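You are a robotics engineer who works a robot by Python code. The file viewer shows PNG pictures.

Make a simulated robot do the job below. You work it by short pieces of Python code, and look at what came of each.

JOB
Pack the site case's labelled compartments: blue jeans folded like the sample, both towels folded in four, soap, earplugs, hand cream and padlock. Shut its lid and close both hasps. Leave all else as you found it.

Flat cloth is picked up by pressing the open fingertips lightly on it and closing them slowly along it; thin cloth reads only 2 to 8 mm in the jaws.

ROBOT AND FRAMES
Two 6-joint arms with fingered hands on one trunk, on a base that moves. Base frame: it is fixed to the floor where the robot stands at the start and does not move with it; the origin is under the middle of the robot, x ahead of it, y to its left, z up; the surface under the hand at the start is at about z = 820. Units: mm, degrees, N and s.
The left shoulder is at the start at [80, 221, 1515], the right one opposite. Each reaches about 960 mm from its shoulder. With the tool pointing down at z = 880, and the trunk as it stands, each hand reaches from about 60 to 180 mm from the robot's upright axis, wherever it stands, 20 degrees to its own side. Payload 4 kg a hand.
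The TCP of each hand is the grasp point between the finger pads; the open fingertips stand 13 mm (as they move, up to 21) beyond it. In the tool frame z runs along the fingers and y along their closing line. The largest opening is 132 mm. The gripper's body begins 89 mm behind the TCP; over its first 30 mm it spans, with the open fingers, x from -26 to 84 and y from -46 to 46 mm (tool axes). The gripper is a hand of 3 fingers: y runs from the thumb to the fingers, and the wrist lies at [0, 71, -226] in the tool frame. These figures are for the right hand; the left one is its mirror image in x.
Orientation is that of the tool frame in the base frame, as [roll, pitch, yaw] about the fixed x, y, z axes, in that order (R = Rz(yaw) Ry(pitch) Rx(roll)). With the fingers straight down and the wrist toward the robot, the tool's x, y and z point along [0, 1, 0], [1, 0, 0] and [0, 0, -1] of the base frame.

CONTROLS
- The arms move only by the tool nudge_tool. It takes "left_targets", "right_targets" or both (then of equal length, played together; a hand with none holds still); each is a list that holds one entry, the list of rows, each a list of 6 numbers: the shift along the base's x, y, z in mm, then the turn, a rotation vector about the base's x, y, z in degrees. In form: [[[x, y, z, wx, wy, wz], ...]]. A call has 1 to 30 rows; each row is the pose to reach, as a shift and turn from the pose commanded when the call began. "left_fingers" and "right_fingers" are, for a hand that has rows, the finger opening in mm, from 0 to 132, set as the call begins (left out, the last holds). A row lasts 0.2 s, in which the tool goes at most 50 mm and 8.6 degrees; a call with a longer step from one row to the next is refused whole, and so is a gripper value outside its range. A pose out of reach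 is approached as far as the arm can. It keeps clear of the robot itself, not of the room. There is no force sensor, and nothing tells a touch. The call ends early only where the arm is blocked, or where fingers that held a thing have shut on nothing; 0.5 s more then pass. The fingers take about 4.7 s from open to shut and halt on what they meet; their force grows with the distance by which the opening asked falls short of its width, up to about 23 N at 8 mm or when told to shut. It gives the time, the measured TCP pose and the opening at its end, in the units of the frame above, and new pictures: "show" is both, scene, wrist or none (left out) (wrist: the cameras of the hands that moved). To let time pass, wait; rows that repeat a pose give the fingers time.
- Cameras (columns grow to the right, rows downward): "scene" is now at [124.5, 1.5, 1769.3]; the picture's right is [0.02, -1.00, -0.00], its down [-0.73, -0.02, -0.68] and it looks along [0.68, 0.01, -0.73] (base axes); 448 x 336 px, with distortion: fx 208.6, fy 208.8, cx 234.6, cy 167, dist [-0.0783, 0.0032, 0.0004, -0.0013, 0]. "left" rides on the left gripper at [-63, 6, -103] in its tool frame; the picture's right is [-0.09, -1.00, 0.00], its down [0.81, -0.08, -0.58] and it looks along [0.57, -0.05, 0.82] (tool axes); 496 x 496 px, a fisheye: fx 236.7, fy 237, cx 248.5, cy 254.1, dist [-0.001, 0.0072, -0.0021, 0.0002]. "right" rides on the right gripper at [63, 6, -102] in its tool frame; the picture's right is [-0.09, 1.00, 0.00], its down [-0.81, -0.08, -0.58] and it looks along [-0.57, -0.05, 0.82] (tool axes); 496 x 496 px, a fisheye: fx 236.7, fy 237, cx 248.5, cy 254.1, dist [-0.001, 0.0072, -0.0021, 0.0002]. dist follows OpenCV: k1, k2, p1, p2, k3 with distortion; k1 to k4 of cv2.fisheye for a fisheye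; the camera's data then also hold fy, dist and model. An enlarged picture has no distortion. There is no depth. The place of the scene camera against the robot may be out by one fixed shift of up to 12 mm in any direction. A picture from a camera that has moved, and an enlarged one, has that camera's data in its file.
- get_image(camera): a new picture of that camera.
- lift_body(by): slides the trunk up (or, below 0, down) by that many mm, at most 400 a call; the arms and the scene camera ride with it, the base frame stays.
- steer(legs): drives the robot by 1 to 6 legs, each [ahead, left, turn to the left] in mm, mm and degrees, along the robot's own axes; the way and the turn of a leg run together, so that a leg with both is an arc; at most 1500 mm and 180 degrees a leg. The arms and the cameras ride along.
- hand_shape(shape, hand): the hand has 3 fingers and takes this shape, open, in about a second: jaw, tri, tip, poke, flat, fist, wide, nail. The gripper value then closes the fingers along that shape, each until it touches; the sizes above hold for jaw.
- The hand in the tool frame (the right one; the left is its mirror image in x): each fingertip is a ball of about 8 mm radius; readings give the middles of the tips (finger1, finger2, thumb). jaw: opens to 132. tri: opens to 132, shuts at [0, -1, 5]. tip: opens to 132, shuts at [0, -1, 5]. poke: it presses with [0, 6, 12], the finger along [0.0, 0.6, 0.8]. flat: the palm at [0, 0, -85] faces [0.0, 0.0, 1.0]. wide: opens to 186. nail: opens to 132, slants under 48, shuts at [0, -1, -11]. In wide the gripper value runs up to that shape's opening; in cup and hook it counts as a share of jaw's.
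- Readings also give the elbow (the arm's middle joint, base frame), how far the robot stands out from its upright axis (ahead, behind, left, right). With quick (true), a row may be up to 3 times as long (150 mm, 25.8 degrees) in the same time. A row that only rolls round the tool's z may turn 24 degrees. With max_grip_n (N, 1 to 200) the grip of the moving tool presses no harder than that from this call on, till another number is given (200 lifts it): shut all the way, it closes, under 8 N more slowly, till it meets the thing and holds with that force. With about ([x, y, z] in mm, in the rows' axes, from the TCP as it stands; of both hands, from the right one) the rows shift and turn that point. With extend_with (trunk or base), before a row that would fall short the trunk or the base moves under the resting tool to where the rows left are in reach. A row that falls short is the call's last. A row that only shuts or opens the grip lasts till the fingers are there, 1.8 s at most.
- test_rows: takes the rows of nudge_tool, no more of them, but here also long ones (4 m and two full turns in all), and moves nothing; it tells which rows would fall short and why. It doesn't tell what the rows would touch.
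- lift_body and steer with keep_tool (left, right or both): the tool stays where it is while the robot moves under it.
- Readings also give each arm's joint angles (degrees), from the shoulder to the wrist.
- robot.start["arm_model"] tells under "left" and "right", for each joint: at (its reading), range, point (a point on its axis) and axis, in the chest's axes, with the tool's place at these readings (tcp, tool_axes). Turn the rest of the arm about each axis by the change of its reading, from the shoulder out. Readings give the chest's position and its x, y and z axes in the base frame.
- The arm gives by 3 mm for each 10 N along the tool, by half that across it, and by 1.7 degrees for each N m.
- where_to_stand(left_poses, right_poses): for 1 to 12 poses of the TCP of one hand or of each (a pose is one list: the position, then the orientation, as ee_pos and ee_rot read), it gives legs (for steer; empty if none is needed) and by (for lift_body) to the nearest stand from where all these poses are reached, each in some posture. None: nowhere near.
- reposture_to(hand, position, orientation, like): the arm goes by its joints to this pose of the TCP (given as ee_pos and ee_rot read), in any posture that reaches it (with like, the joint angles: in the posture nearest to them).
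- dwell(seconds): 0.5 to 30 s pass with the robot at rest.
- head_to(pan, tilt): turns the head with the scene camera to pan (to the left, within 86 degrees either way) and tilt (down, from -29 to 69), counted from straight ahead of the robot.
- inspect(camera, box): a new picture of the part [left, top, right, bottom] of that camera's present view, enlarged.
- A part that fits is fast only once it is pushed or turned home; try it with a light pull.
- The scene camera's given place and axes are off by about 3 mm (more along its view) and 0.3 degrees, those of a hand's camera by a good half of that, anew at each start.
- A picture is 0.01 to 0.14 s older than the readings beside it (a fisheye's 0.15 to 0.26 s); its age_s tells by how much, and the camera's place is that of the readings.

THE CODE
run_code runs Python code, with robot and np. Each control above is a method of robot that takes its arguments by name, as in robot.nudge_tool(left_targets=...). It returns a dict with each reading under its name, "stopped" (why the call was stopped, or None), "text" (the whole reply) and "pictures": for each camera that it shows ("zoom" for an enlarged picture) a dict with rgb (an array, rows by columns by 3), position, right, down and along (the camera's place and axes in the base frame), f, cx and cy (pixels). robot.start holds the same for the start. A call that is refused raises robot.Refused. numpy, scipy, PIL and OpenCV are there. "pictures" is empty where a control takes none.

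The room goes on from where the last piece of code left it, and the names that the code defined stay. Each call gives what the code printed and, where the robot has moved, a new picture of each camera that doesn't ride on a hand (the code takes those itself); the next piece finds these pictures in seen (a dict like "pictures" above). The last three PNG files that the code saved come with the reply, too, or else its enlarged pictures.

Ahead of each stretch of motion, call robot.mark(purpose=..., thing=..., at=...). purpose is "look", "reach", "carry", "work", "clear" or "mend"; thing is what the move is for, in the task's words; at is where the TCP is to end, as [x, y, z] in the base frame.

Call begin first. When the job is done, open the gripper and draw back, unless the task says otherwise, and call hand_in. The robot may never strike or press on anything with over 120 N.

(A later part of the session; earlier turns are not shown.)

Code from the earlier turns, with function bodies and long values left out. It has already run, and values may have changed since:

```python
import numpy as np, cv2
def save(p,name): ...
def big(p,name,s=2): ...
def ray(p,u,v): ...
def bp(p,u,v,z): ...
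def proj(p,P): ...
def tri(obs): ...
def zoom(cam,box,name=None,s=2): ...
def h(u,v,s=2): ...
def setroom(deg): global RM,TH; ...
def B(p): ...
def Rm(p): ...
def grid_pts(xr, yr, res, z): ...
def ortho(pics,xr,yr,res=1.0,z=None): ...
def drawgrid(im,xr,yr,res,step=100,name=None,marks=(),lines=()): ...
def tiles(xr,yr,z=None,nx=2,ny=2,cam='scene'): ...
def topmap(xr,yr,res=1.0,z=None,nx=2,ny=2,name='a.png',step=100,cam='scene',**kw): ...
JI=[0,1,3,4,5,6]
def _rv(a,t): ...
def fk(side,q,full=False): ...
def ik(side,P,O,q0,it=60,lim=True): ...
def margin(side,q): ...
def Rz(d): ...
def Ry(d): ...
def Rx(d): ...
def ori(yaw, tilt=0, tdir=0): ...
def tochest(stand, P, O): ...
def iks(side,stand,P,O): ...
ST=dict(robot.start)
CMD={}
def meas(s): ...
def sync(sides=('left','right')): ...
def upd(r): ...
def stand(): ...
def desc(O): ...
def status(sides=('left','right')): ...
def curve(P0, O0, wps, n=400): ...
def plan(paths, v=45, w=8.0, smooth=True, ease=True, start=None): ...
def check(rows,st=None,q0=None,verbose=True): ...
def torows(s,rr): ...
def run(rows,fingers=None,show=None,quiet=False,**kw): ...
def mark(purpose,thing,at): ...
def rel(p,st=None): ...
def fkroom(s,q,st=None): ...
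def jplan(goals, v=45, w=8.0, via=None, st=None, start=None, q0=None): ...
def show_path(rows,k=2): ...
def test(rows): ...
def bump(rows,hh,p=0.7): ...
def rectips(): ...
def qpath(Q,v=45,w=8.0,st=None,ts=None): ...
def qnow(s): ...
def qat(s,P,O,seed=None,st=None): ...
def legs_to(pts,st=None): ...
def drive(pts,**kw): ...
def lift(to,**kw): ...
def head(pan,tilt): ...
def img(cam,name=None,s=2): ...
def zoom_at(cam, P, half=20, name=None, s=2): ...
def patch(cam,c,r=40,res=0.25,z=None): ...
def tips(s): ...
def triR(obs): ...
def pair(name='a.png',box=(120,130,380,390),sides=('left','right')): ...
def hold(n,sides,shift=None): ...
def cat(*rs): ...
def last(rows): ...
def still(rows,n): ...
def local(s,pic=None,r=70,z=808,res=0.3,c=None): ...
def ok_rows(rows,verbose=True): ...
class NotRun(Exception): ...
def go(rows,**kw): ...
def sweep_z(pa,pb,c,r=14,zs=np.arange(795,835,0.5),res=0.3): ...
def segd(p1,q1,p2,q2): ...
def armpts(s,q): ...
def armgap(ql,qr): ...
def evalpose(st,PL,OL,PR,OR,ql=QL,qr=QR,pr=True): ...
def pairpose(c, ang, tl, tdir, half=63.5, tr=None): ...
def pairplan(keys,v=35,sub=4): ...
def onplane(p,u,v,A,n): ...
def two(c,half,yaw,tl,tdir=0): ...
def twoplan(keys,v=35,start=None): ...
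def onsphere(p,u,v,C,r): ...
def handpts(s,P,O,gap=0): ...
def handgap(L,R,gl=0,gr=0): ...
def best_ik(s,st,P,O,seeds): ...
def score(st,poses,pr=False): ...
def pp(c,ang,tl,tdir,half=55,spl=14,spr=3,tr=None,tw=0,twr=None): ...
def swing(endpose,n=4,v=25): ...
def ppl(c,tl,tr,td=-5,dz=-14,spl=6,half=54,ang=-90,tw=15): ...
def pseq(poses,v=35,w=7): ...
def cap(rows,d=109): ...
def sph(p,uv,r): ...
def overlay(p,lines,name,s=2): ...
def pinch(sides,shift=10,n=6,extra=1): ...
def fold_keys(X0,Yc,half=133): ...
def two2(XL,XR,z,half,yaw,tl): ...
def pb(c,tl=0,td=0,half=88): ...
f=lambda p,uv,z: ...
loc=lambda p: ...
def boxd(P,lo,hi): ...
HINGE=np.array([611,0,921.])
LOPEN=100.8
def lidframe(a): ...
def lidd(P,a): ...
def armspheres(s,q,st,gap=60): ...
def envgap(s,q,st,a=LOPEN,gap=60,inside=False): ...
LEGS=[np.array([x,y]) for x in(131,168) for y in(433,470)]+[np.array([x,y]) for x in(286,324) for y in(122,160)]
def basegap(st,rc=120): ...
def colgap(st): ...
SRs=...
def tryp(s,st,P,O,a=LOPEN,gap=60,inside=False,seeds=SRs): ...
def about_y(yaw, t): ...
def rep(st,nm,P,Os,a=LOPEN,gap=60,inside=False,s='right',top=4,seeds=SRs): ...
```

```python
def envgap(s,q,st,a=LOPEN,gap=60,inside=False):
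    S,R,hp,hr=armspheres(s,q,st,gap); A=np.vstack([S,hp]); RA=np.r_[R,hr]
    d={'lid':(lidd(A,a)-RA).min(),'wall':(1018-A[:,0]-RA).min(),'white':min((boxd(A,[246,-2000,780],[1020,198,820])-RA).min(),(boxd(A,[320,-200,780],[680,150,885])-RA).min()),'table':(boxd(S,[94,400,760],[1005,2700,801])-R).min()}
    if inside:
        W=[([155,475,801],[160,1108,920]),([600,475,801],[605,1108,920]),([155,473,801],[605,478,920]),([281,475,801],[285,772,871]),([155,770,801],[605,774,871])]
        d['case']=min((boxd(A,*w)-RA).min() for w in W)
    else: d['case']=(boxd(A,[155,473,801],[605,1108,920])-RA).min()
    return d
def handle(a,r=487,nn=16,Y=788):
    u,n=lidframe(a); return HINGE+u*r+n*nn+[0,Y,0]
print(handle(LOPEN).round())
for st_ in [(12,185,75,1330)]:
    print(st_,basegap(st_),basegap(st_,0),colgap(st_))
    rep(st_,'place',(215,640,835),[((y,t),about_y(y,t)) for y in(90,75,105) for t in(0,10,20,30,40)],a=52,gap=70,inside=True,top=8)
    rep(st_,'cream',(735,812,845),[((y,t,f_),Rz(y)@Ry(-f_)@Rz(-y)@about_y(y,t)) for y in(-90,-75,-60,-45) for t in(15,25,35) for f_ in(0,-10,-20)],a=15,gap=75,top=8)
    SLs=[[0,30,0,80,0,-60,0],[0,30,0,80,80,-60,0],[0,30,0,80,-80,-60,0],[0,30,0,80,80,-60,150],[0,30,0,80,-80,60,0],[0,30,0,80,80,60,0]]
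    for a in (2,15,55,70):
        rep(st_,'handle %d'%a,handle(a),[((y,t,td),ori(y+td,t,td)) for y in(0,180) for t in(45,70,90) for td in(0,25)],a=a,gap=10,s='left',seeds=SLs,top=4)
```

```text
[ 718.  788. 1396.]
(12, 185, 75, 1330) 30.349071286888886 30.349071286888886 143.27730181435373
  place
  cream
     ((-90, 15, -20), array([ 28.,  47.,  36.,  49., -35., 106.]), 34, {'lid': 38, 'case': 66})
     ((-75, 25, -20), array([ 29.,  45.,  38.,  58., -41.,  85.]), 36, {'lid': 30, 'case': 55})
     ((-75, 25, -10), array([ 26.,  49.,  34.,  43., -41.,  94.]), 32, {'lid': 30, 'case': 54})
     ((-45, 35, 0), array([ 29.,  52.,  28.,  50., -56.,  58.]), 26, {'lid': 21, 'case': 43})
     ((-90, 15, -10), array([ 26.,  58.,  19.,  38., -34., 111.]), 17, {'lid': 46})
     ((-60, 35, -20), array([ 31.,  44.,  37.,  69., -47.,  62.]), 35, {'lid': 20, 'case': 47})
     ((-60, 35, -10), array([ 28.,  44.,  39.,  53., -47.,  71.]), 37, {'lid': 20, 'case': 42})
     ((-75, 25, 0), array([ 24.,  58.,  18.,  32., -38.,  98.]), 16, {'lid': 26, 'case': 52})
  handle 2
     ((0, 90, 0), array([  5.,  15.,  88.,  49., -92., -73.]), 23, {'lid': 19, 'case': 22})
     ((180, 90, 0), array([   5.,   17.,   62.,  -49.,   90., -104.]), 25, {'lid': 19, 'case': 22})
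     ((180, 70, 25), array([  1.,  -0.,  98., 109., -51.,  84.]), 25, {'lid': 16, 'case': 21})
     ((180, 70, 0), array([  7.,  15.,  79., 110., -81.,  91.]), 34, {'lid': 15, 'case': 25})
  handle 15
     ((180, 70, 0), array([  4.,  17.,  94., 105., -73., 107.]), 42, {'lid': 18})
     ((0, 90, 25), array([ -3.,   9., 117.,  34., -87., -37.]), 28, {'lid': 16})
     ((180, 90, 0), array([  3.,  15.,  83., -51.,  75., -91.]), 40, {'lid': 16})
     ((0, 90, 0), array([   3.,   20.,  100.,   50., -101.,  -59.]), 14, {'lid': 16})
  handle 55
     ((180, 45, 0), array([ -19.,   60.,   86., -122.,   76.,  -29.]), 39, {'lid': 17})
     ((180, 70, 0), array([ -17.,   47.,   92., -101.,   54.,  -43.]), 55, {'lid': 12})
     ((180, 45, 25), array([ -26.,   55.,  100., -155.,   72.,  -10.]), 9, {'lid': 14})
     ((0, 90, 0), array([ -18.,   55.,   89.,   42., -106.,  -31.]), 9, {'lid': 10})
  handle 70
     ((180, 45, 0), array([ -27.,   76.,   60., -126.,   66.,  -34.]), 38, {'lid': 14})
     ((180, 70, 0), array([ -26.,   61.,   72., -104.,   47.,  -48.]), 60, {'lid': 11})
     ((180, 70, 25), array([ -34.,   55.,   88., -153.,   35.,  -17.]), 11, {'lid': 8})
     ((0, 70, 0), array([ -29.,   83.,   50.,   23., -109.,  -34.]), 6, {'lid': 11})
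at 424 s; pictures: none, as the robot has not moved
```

```python
def hpose(a,t,yaw=180,depth=12,Y=788,**kw):
    O=ori(yaw,t,0); return handle(a,Y=Y,**kw)+O[:,2]*depth,O
sd=[0,60,0,60,0,-100,165]
for st_ in [(-140,450,0,1450),(-140,450,0,1520),(-140,450,0,1585),(-135,400,-5,1520)]:
    for t in (5,20):
        q,e=ik('left',*tochest(st_,*hpose(LOPEN,t,175)),sd,it=200); print(st_,t,q[JI].round(),round(e))
path=[(-140,450,0),(-165,340,15),(-130,250,38),(-50,200,60),(12,185,75)]
for i in range(len(path)-1):
    print([ (round(basegap(s_)),round(basegap(s_,0))) for s_ in [np.array(path[i])*(1-t)+np.array(path[i+1])*t for t in np.linspace(0,1,5)]])
for cz,a,t in[(1520,65,50),(1450,60,55)]:
    q=np.array([0,40,0,90,0,-60,165.])
    for s_ in path:
        q,e=ik('left',*tochest(s_+(cz,),*hpose(a,t)),q,it=200); print(cz,s_,q[JI].round(),round(e))
for a,t in [(60,55),(50,60),(30,70),(12,75),(0,80)]:
    q,e=ik('left',*tochest(path[-1]+(1330,),*hpose(a,t)),q,it=200); print(a,q[JI].round(),round(e),{k:round(v) for k,v in envgap('left',q,path[-1]+(1330,),a,10).items()})
```

```text
(-140, 450, 0, 1450) 5 [ 10.  92.  21.  11. -69. 165.] 0
(-140, 450, 0, 1450) 20 [ 11.  73.  58.  13. -72. 166.] 0
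(-140, 450, 0, 1520) 5 [ 10.  80.  34.  11. -71. 165.] 0
(-140, 450, 0, 1520) 20 [ 11.  65.  62.  14. -68. 165.] 0
(-140, 450, 0, 1585) 5 [ 10.  73.  38.  11. -68. 165.] 0
(-140, 450, 0, 1585) 20 [ 11.  59.  62.  14. -63. 164.] 0
(-135, 400, -5, 1520) 5 [ 20.  77.  42.  14. -76. 162.] 0
(-135, 400, -5, 1520) 20 [ 21.  63.  65.  18. -71. 162.] 0
[(31, 31), (37, 37), (46, 46), (57, 57), (70, 70)]
[(70, 70), (70, 70), (71, 71), (74, 74), (78, 78)]
[(78, 78), (69, 69), (62, 62), (56, 56), (52, 52)]
[(52, 52), (46, 46), (40, 40), (35, 35), (30, 30)]
1520 (-140, 450, 0) [ 23.  12. 142.  25. -66. 169.] 0
1520 (-165, 340, 15) [ 16.  24. 120.  36. -60. 160.] 0
1520 (-130, 250, 38) [ -1.  36.  98.  47. -55. 148.] 0
1520 (-50, 200, 60) [-15.  44.  83.  59. -56. 137.] 0
1520 (12, 185, 75) [-25.  48.  75.  66. -57. 130.] 0
1450 (-140, 450, 0) [ 27.  14. 147.  29. -71. 172.] 27
1450 (-165, 340, 15) [ 19.  25. 128.  39. -64. 164.] 0
1450 (-130, 250, 38) [  2.  35. 107.  50. -58. 152.] 0
1450 (-50, 200, 60) [-12.  43.  92.  61. -58. 141.] 0
1450 (12, 185, 75) [-21.  47.  83.  68. -60. 135.] 0
60 [-21.  59.  82.  63. -64. 146.] 0 {'lid': 3, 'wall': 604, 'white': 506, 'table': 310, 'case': 217}
50 [-15.  47.  94.  72. -64. 143.] 0 {'lid': 4, 'wall': 676, 'white': 482, 'table': 261, 'case': 194}
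30 [ -3.  26. 101.  96. -64. 122.] 0 {'lid': 5, 'wall': 789, 'white': 447, 'table': 231, 'case': 214}
12 [  4.  16.  88. 112. -74.  98.] 0 {'lid': 6, 'wall': 849, 'white': 433, 'table': 230, 'case': 80}
0 [  5.  16.  67. 121. -85.  79.] 0 {'lid': 5, 'wall': 864, 'white': 438, 'table': 161, 'case': 6}
at 424 s; pictures: none, as the robot has not moved
```

```python
mark('reach','lid',handle(LOPEN))
drive([(-140,450,0)])
Ph,Oh=hpose(LOPEN,20,175)
Bst=(12,185,75,1330)
def rel_from(stB,P,O,z):
    st=stand(); R_=Rz(st[2]-stB[2]); p=R_@np.r_[np.array(P[:2])-stB[:2],0]+[st[0],st[1],z]; return p,R_@O
park=rel_from(Bst,(620,320),ori(-100,12,50),1150); print(park[0].round())
rows=plan({'left':[(np.array([440,640,1300.]),ori(135,35,0)),(np.array([610,760,1460.]),ori(165,28,0)),(Ph-65*Oh[:,2],Oh)],
           'right':[(np.array([400,60,1100.]),ori(-130,14,-10)),(np.array([250,-60,1140.]),ori(-160,12,-20)),park]},v=42)
res=check(rows)
q=np.array(ST['left_joint angles'],float); g=[]
for P,O in rows['left']:
    q,e=ik('left',*tochest(stand(),P,O),q); g.append(round(envgap('left',q,stand(),LOPEN,30)['lid']))
print(g)
if min(g)>25:
    r=go(rows,fingers={'left':34,'right':58})
    L1=img('left','l0.png')
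```

```text
t 430.3 stand [-143.1  564.6    0.  1449.8] stopped stopped in leg 1: the robot was blocked (the scanner: something stands in the base's way); the commanded pose is now the measured one
  left [ 332.4  560.1 1030.2] yaw 95 tilt 18 dir -4 gap 42.2 off [0. 0. 0.] q [-25.   2. 123.  28. -88. 122.]
  right [ 485.6  312.1 1039.8] yaw -99 tilt 15 dir 0 gap 42.5 off [0. 0. 0.] q [  12.   22.   99.   44. -103.   99.]
[ 145.   12. 1150.]
  left 18 rows; margin 0 at 16 [  0.  72.  75.   5. -85. 172.] err 11.8 at 17 elbow z 1079 dq 11 end [  1.  76.  64.   4. -80. 172.]
  right 18 rows; margin 1 at 17 [  73.   12.  135.   54. -114.  138.] err 0.0 at 17 elbow z 1092 dq 9 end [  73.   12.  135.   54. -114.  138.]
[269, 271, 265, 256, 247, 236, 224, 211, 196, 178, 158, 141, 128, 117, 104, 92, 77, 59]
  left 18 rows; margin 0 at 16 [  0.  72.  75.   5. -85. 172.] err 11.8 at 17 elbow z 1079 dq 11 end [  1.  76.  64.   4. -80. 172.]
  right 18 rows; margin 1 at 17 [  73.   12.  135.   54. -114.  138.] err 0.0 at 17 elbow z 1092 dq 9 end [  73.   12.  135.   54. -114.  138.]
NOT RUN: left hand would fall short: row 18 (row 18: joint 6 at its end (1 is at the shoulder); short by 19.0 mm and 3.0 degrees; no clear posture reaches the last pose from here; it does with the base 0.0 mm ahead and -100.0 to the left; it does with the tool turned by [-14.0, -2.0, -4.0] degrees about the base axes; with extend_with the robot looks for a place from which the rows are in reach)
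left 
Traceback (most recent call last):
  File "code174", line 16, in <module>
    r=go(rows,fingers={'left':34,'right':58})
  File "code31", line 11, in go
    if not ok_rows(rows): raise NotRun()
                          ^^^^^^^^^^^^^^
NotRun
at 430 s; pictures: scene
```

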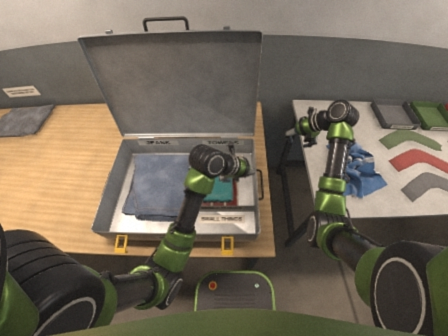

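```python
Ph,Oh=hpose(LOPEN,20,165)
park=rel_from(Bst,(640,340),ori(-100,20,40),1150); print(park[0].round())
rows=plan({'left':[(np.array([440,700,1300.]),ori(130,35,0)),(np.array([610,770,1460.]),ori(155,28,0)),(Ph-65*Oh[:,2],Oh)],
           'right':[(np.array([400,160,1100.]),ori(-130,16,-10)),(np.array([270,50,1140.]),ori(-160,20,-30)),park]},v=42)
r=go(rows,fingers={'left':34,'right':58})
L1=img('left','l0.png'); Sb2=zoom('scene',[130,5,210,50],'z0.png')
```

```text
[ 169.   -2. 1150.]
  left 17 rows; margin 6 at 16 [  2.  76.  63.  11. -81. 166.] err 0.0 at 16 elbow z 1078 dq 13 end [  2.  76.  63.  11. -81. 166.]
  right 17 rows; margin 10 at 16 [  72.    9.  135.   52. -105.  131.] err 0.0 at 16 elbow z 1086 dq 7 end [  72.    9.  135.   52. -105.  131.]
t 435.1 stand [-143.1  564.6    0.  1449.8] stopped None
  left [ 699.8  787.3 1445.7] yaw 164 tilt 20 dir 0 gap 33.7 off [-0.1 -0.7 -0.5] q [  2.  76.  65.  12. -82. 166.]
  right [ 169.3   -2.  1150. ] yaw -173 tilt 20 dir -35 gap 57.9 off [ 0.1 -0.1  0. ] q [  72.    9.  136.   53. -105.  132.]
at 435 s; pictures: scene, l0.png, z0.png
```

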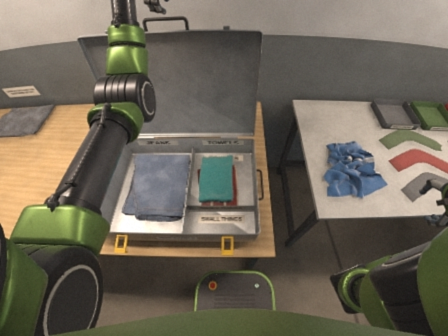

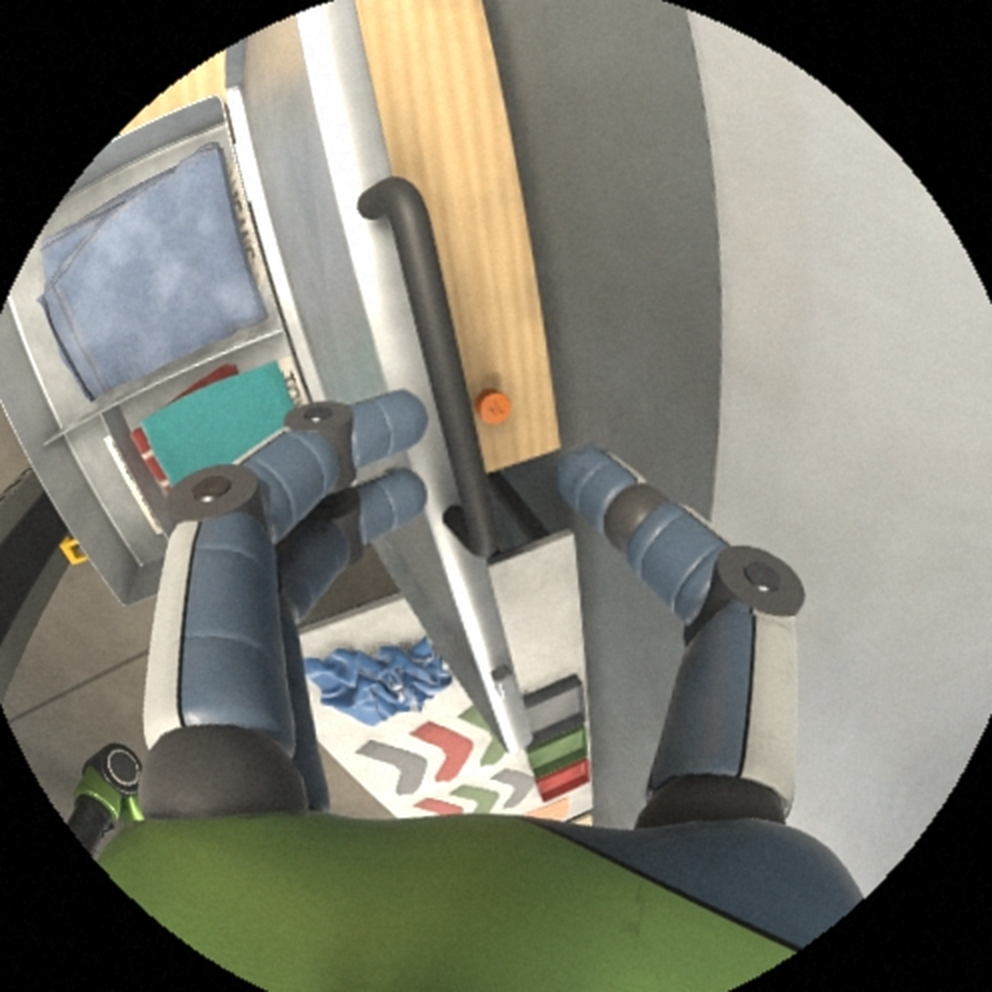

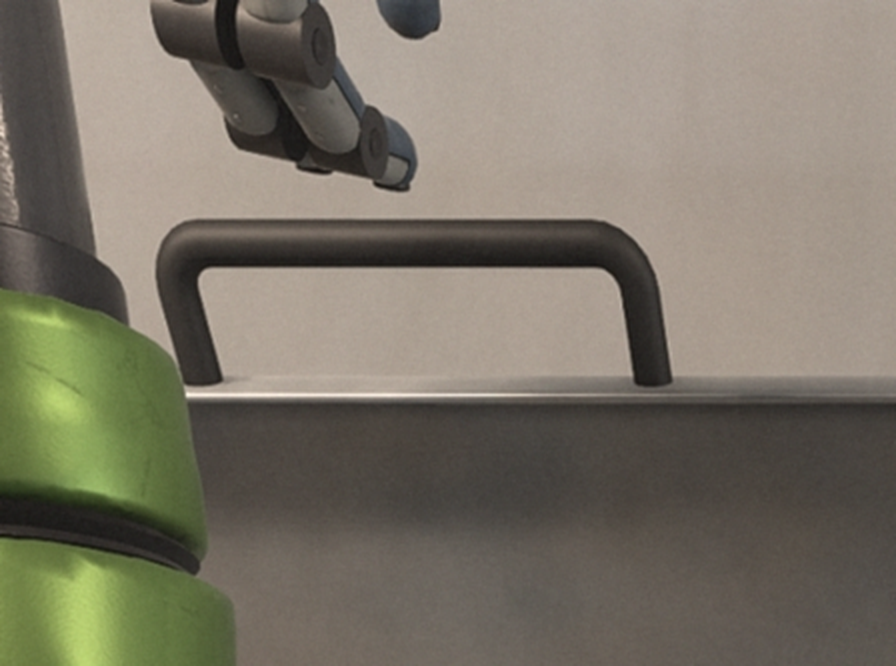

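```python
for nm,a,b in [('footL',(203,382),(372,208)),('footR',(653,382),(456,518))]:
    P,e=triR([(Sb2,*h(*a)),(L1,*h(*b))]); print(nm,P.round(1),e)
def rayR(p,uv):
    o,d=ray(p,*h(*uv)); return Rm(o),Rm(d)/np.linalg.norm(d)
def planeof(p,uv1,uv2):
    o,d1=rayR(p,uv1); _,d2=rayR(p,uv2); n=np.cross(d1,d2); return o,n/np.linalg.norm(n)
o,n=planeof(Sb2,(250,243),(550,243))
for uv in [(418,250),(440,340),(462,430),(477,510)]: print('bar',onplane(L1,*h(*uv),o,n).round(1))
print('dia',np.linalg.norm(onplane(Sb2,*h(400,219),[718,0,0],np.array([1,0,0.]))-onplane(Sb2,*h(400,267),[718,0,0],np.array([1,0,0.]))))
Hs=zoom('scene',[215,120,265,155],'z0.png'); Hl=zoom('left',[90,30,170,130],'l1.png')
```

```text
footL [ 696.5  859.3 1366.8] [3.3, 3.3]
footR [ 698.9  719.8 1363.8] [3.1, 3.1]
bar [ 701.6  843.9 1402.1]
bar [ 702.2  814.7 1401.8]
bar [ 702.7  782.6 1401.6]
bar [ 701.2  750.  1402.2]
dia 13.026884343046312
at 435 s; pictures: z0.png, l1.png
```

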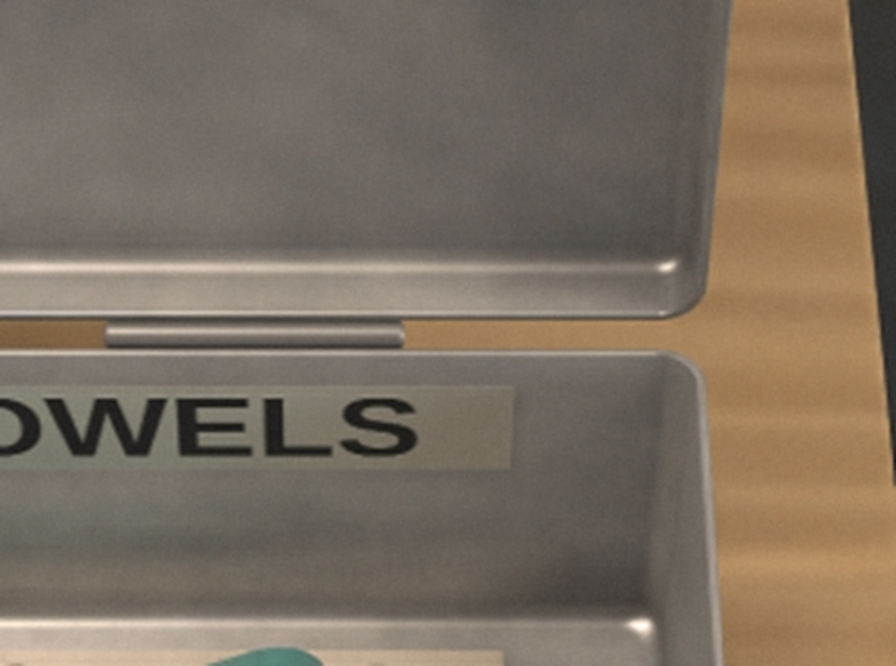

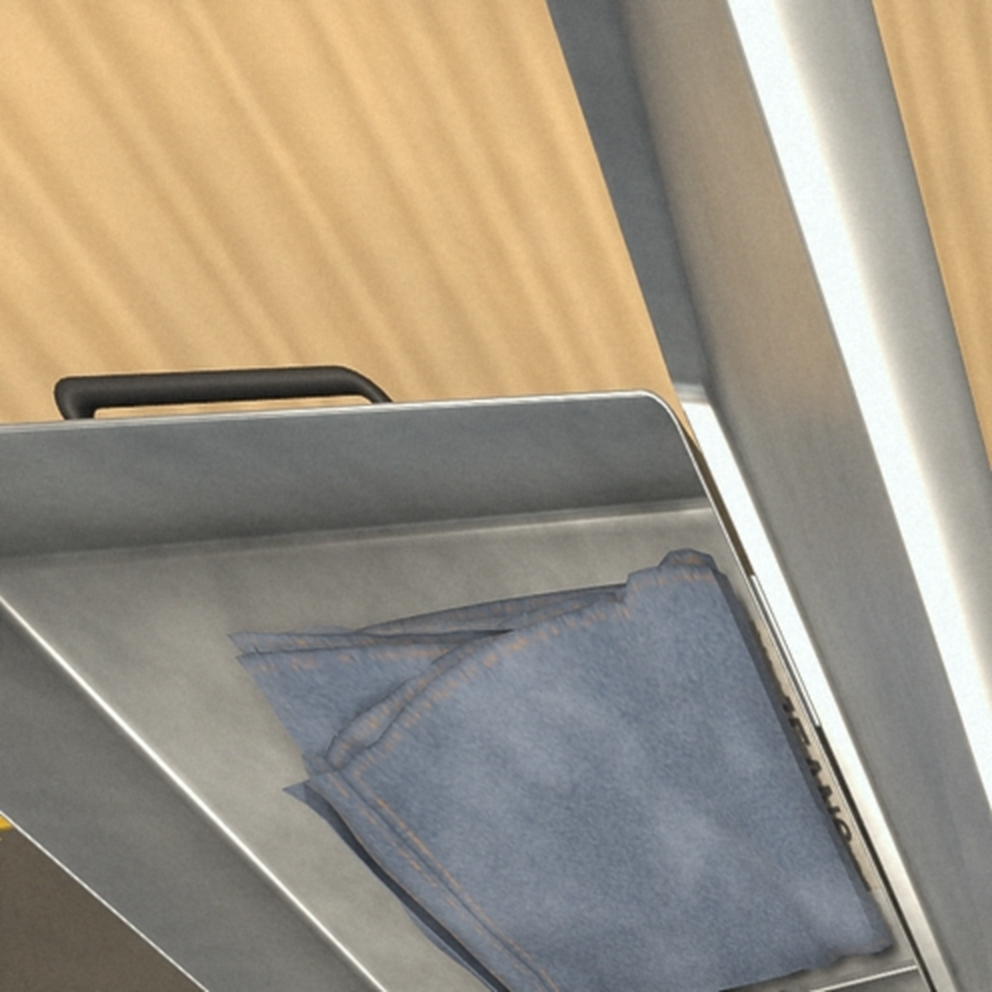

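```python
o,n=planeof(Hs,(120,335),(390,335))
for uv in [(757,578),(822,724)]: print('hinge',onplane(Hl,*h(*uv),o,n).round(1))
o,n=planeof(Hs,(120,351),(600,351))
for uv in [(712,490),(760,600),(860,830)]: print('back rim',onplane(Hl,*h(*uv),o,n).round(1))
print('tips in scene',((proj(Sb2,np.array([B(t) for t in tips('left')]))+.5)*2-.5).round())
print(tips('left').round(1))
```

```text
hinge [ 604.3 1028.9  925.7]
hinge [605.4 952.2 924.4]
back rim [ 600.1 1068.9  924.1]
back rim [ 600.1 1019.1  924.1]
back rim [599.8 885.3 924.6]
tips in scene [[282. 144.]
 [363. 166.]
 [380.   2.]]
[[ 681.6  805.2 1433.4]
 [ 675.   782.  1430.9]
 [ 724.8  780.5 1451.4]]
at 435 s; pictures: none, as the robot has not moved
```

```python
HINGE=np.array([606,0,923.]); LOPEN=99.9
def handle(a,r=488.4,nn=12,Y=791):
    u,n=lidframe(a); return HINGE+u*r+n*nn+[0,Y,0]
def hpose(a,t,yaw=180,depth=12,Y=791):
    O=ori(yaw,t,0); return handle(a,Y=Y)+O[:,2]*depth,O
print(handle(LOPEN).round(1))
Ph,Oh=hpose(LOPEN,12,166)
rows=plan({'left':[(Ph-35*Oh[:,2],Oh),(Ph,Oh)]},v=[18,12])
mark('reach','lid',Ph)
r=go(rows,fingers={'left':29})
zoom('left',[140,140,350,350],'l0.png'); zoom('scene',[135,3,205,48],'z0.png'); print(tips('left').round(1))
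```

```text
[ 701.8  791.  1402.1]
  left 5 rows; margin 5 at 1 [  2.  79.  55.  11. -83. 167.] err 0.0 at 0 elbow z 1401 dq 8 end [  2.  76.  54.  11. -80. 166.]
t 436.6 stand [-143.   564.5    0.  1449.8] stopped None
  left [ 704.1  790.6 1389.6] yaw 166 tilt 12 dir -0 gap 28.6 off [-0.2 -0.4 -0.7] q [  2.  76.  57.  11. -82. 166.]
[[ 686.9  807.7 1380.5]
 [ 681.6  784.  1379.7]
 [ 727.9  784.8 1389.9]]
at 437 s; pictures: scene, l0.png, z0.png
```

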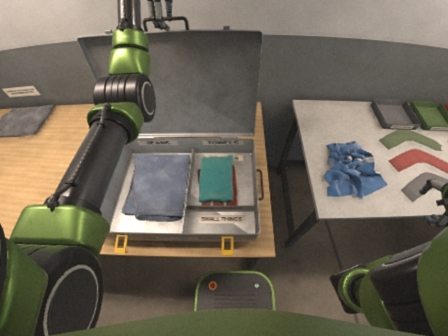

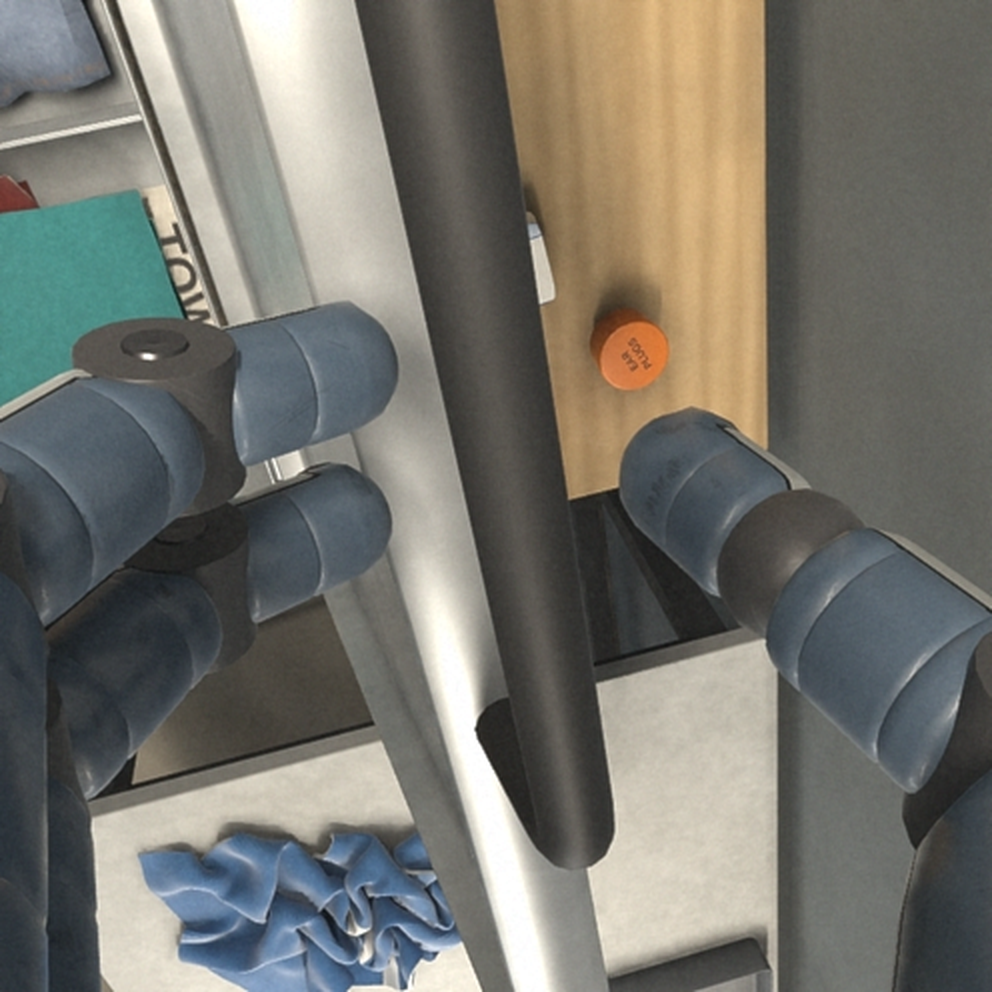

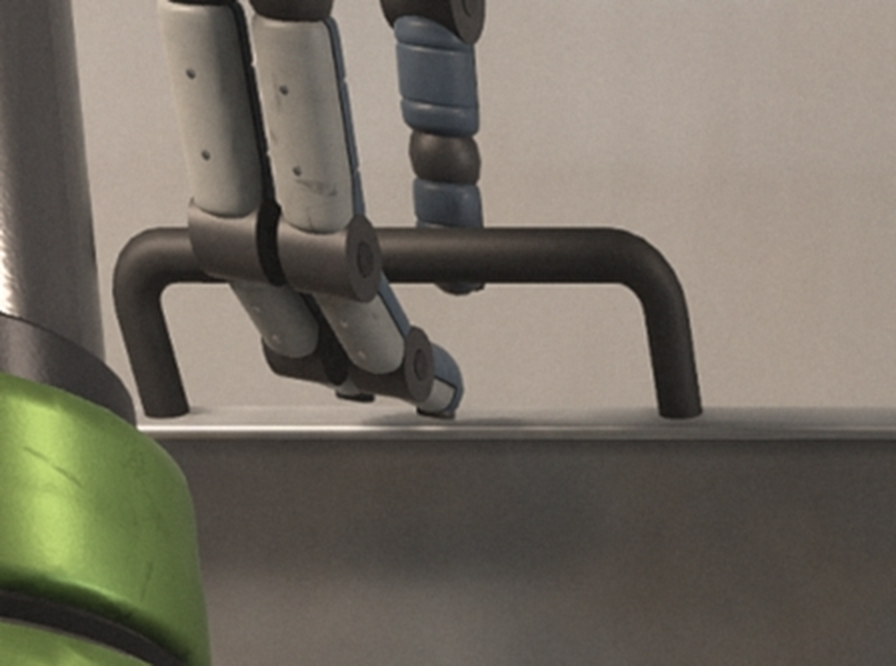

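```python
r=run(hold(1,['left']),fingers={'left':0})
zoom('left',[140,140,350,350],'l0.png'); zoom('scene',[135,3,205,48],'z0.png'); print(tips('left').round(1))
```

```text
t 439.3 stand [-143.   564.5    0.  1449.7] stopped None
  left [ 704.6  790.4 1387.8] yaw 166 tilt 12 dir -0 gap 0.0 off [ 0.3 -0.6 -2.5] q [  2.  76.  57.  11. -82. 166.]
[[ 703.3  802.9 1383.8]
 [ 700.7  779.  1384.1]
 [ 706.7  789.7 1386.3]]
at 439 s; pictures: scene, l0.png, z0.png
```

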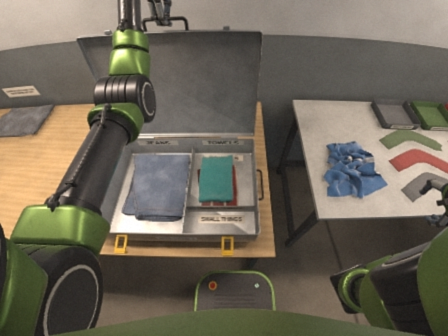

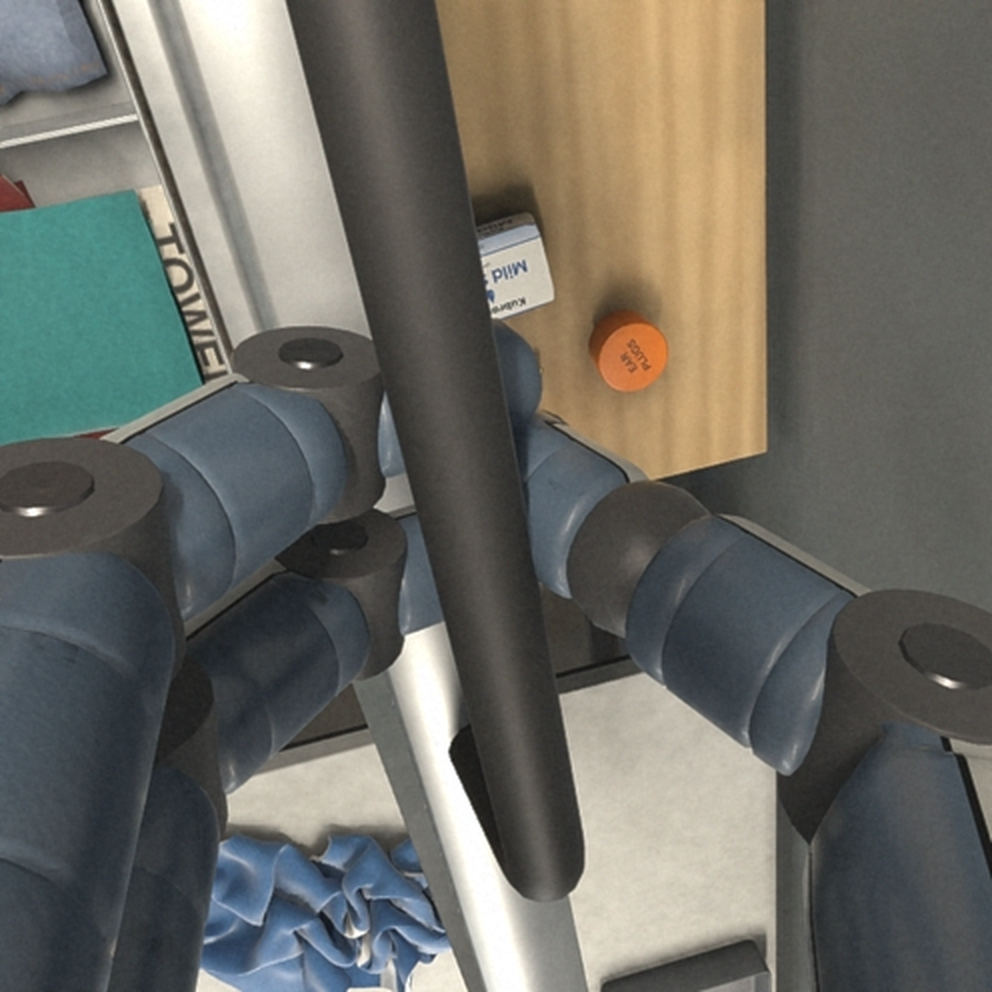

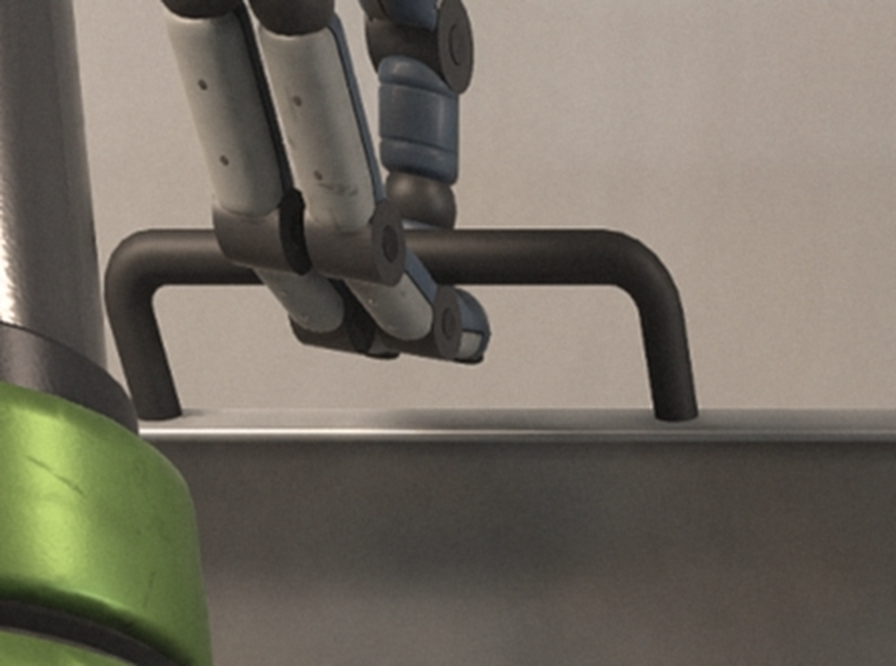

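```python
LA={'a':LOPEN-1,'t':12,'yaw':166}
def lidrows(a1,t1,yaw1=None,v=30,n=None,depth=14):
    a0,t0,y0=LA['a'],LA['t'],LA['yaw']; y1=y0 if yaw1 is None else yaw1
    n=n or int(np.ceil(max(abs(a1-a0)*8.5/v,abs(t1-t0)/7,abs(y1-y0)/7)))+1
    u=np.linspace(0,1,n+1)[1:]; u=0.5*u+0.5*(u*u*(3-2*u))
    return [hpose(a0+(a1-a0)*k,t0+(t1-t0)*k,y0+(y1-y0)*k,depth=depth) for k in u],{'a':a1,'t':t1,'yaw':y1}
rr,nx=lidrows(68,45,168,v=26)
mark('work','lid',rr[-1][0])
r=go({'left':rr}); LA.update(nx)
zoom('left',[140,140,350,350],'l0.png'); print(tips('left').round(1))
path=[(-185,535,0),(-200,380,12),(-150,260,38),(-70,195,60),(-8,175,75)]
q=qnow('left'); qr=qnow('right')
for s_ in path:
    q,e=ik('left',*tochest(s_+(1450,),*CMD['left']),q,it=200); print(s_,q[JI].round(),round(e),{k:round(v) for k,v in envgap('right',qr,s_+(1450,),68).items()})
```

```text
left 12 rows; margin 2 at 9 [  3.  36. 135.  11. -92. 170.] err 0.0 at 0 elbow z 1146 dq 9 end [  4.  30. 143.  11. -89. 170.]
t 442.2 stand [-143.   564.5    0.  1449.8] stopped None
  left [ 444.8  789.6 1371.6] yaw 163 tilt 45 dir 0 gap 0.0 off [ 0.8 -1.4  1.2] q [  4.  31. 144.  12. -90. 170.]
[[ 445.6  802.1 1367.4]
 [ 443.9  778.1 1366.6]
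 [ 446.4  789.  1371.9]]
(-185, 535, 0) [  8.  33. 135.  16. -83. 168.] 0 {'lid': 514, 'wall': 828, 'white': 301, 'table': 309, 'case': 311}
(-200, 380, 12) [ 13.  40. 115.  34. -75. 158.] 0 {'lid': 540, 'wall': 736, 'white': 266, 'table': 366, 'case': 382}
(-150, 260, 38) [ -3.  51.  89.  47. -67. 143.] 0 {'lid': 413, 'wall': 528, 'white': 210, 'table': 360, 'case': 359}
(-70, 195, 60) [-17.  59.  70.  59. -65. 130.] 0 {'lid': 236, 'wall': 395, 'white': 143, 'table': 323, 'case': 310}
(-8, 175, 75) [-26.  65.  58.  65. -66. 122.] 0 {'lid': 111, 'wall': 340, 'white': 140, 'table': 281, 'case': 248}
at 442 s; pictures: scene, l0.png
```

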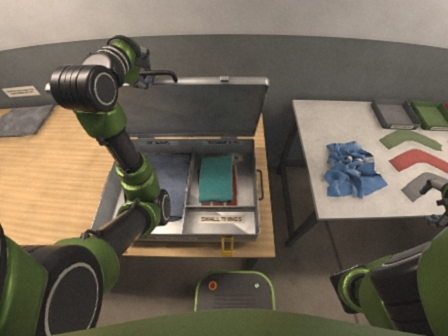

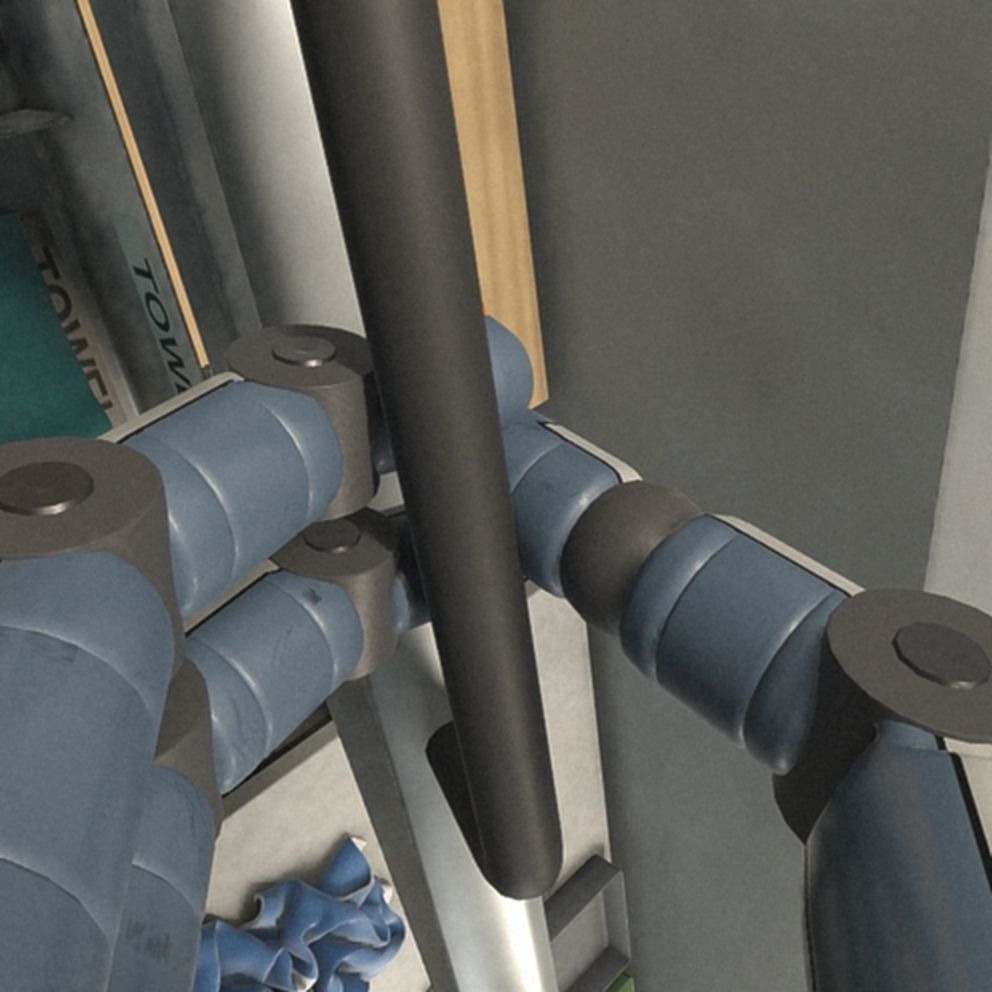

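```python
mark('reach','padlock',[450,60,1150])
P_before=meas('left')[0]
r=drive(path[:3],keep_tool='left')
print((meas('left')[0]-P_before).round(1))
zoom('left',[140,140,350,350],'l0.png');
```

```text
t 451.1 stand [-147.7  258.8   38.2 1449.8] stopped None
  left [ 444.4  792.4 1371.1] yaw 164 tilt 45 dir -1 gap 0.0 off [0. 0. 0.] q [ -2.  51.  91.  48. -68. 144.]
  right [ 445.8    6.9 1149.5] yaw -135 tilt 20 dir 3 gap 57.9 off [0. 0. 0.] q [  72.    9.  136.   53. -105.  132.]
[-0.5  2.8 -0.5]
at 451 s; pictures: scene, l0.png
```

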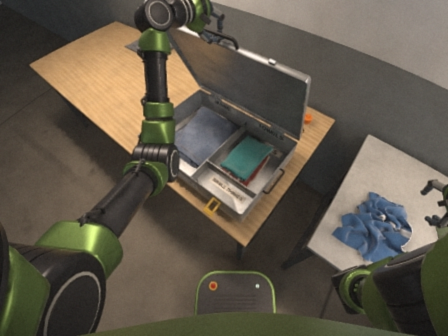

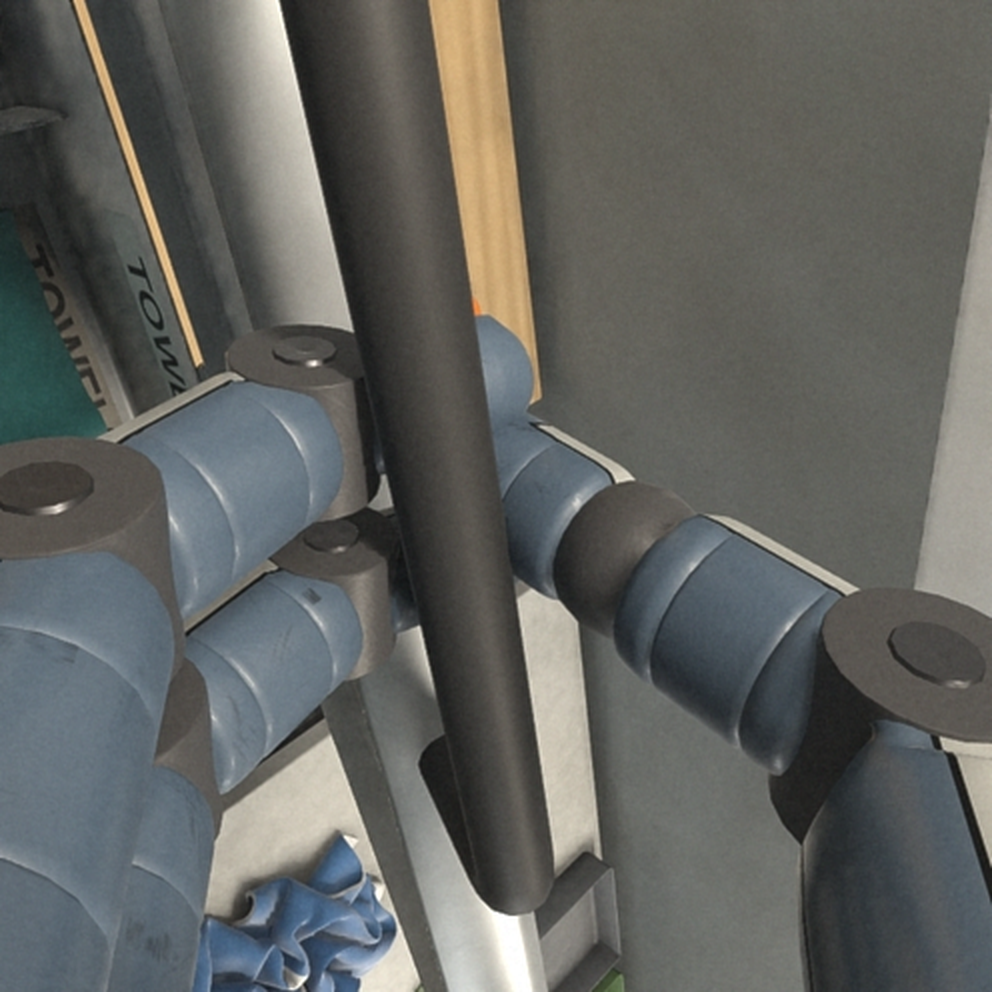

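```python
Sa=zoom('scene',[185,225,335,325],'z0.png')
xr=[-100,420];yr=[0,600]
drawgrid(ortho([Sa],xr,yr,0.7,0),xr,yr,0.7,50,'a.png');
```

```text
at 451 s; pictures: z0.png, a.png
```

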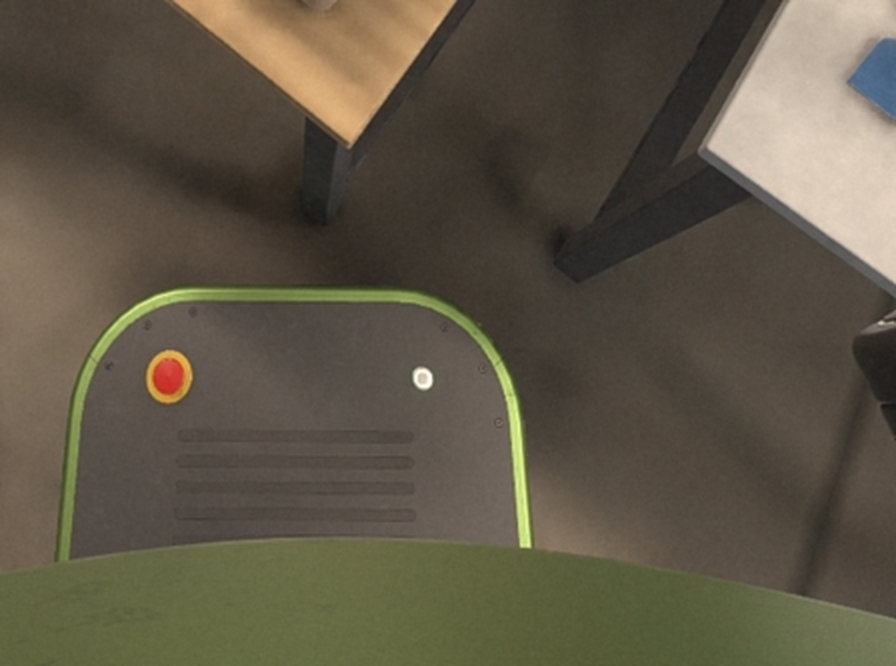

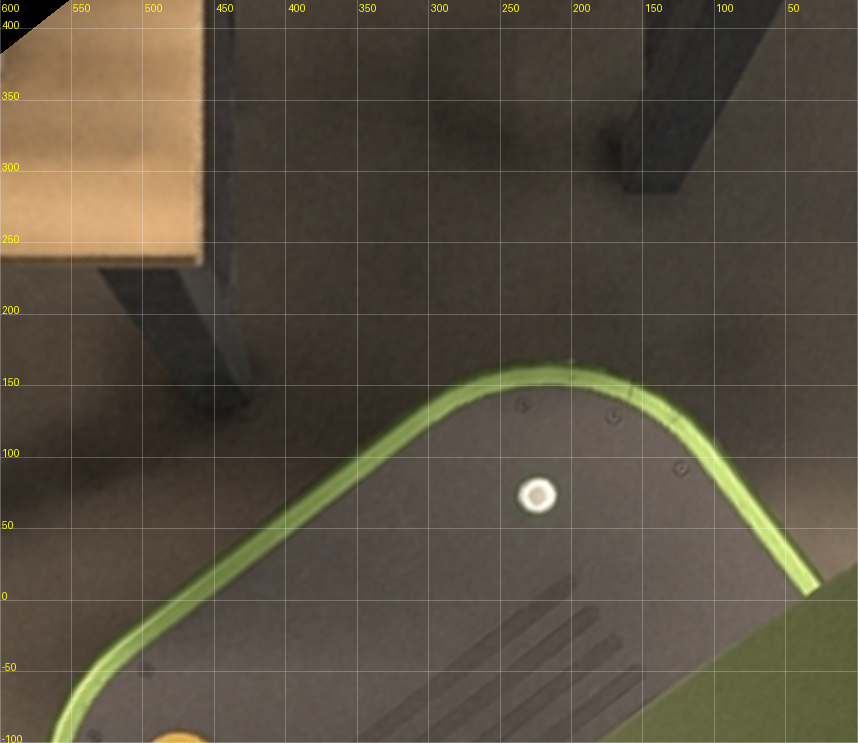

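```python
r=drive([(-70,193,60),(-5,175,75)],keep_tool='left')
print((meas('left')[0]-P_before).round(1))
zoom('left',[140,140,350,350],'l0.png'); img('scene','s0.png');
```

```text
t 457.4 stand [  -2.9  169.9   74.9 1449.8] stopped None
  left [ 445.   793.3 1371.1] yaw 164 tilt 45 dir -1 gap 0.0 off [0. 0. 0.] q [-26.  64.  60.  66. -67. 123.]
  right [ 621.7  327.5 1149.3] yaw -98 tilt 20 dir 40 gap 57.9 off [0. 0. 0.] q [  72.    9.  137.   53. -105.  132.]
[ 0.2  3.8 -0.5]
at 457 s; pictures: scene, l0.png, s0.png
```

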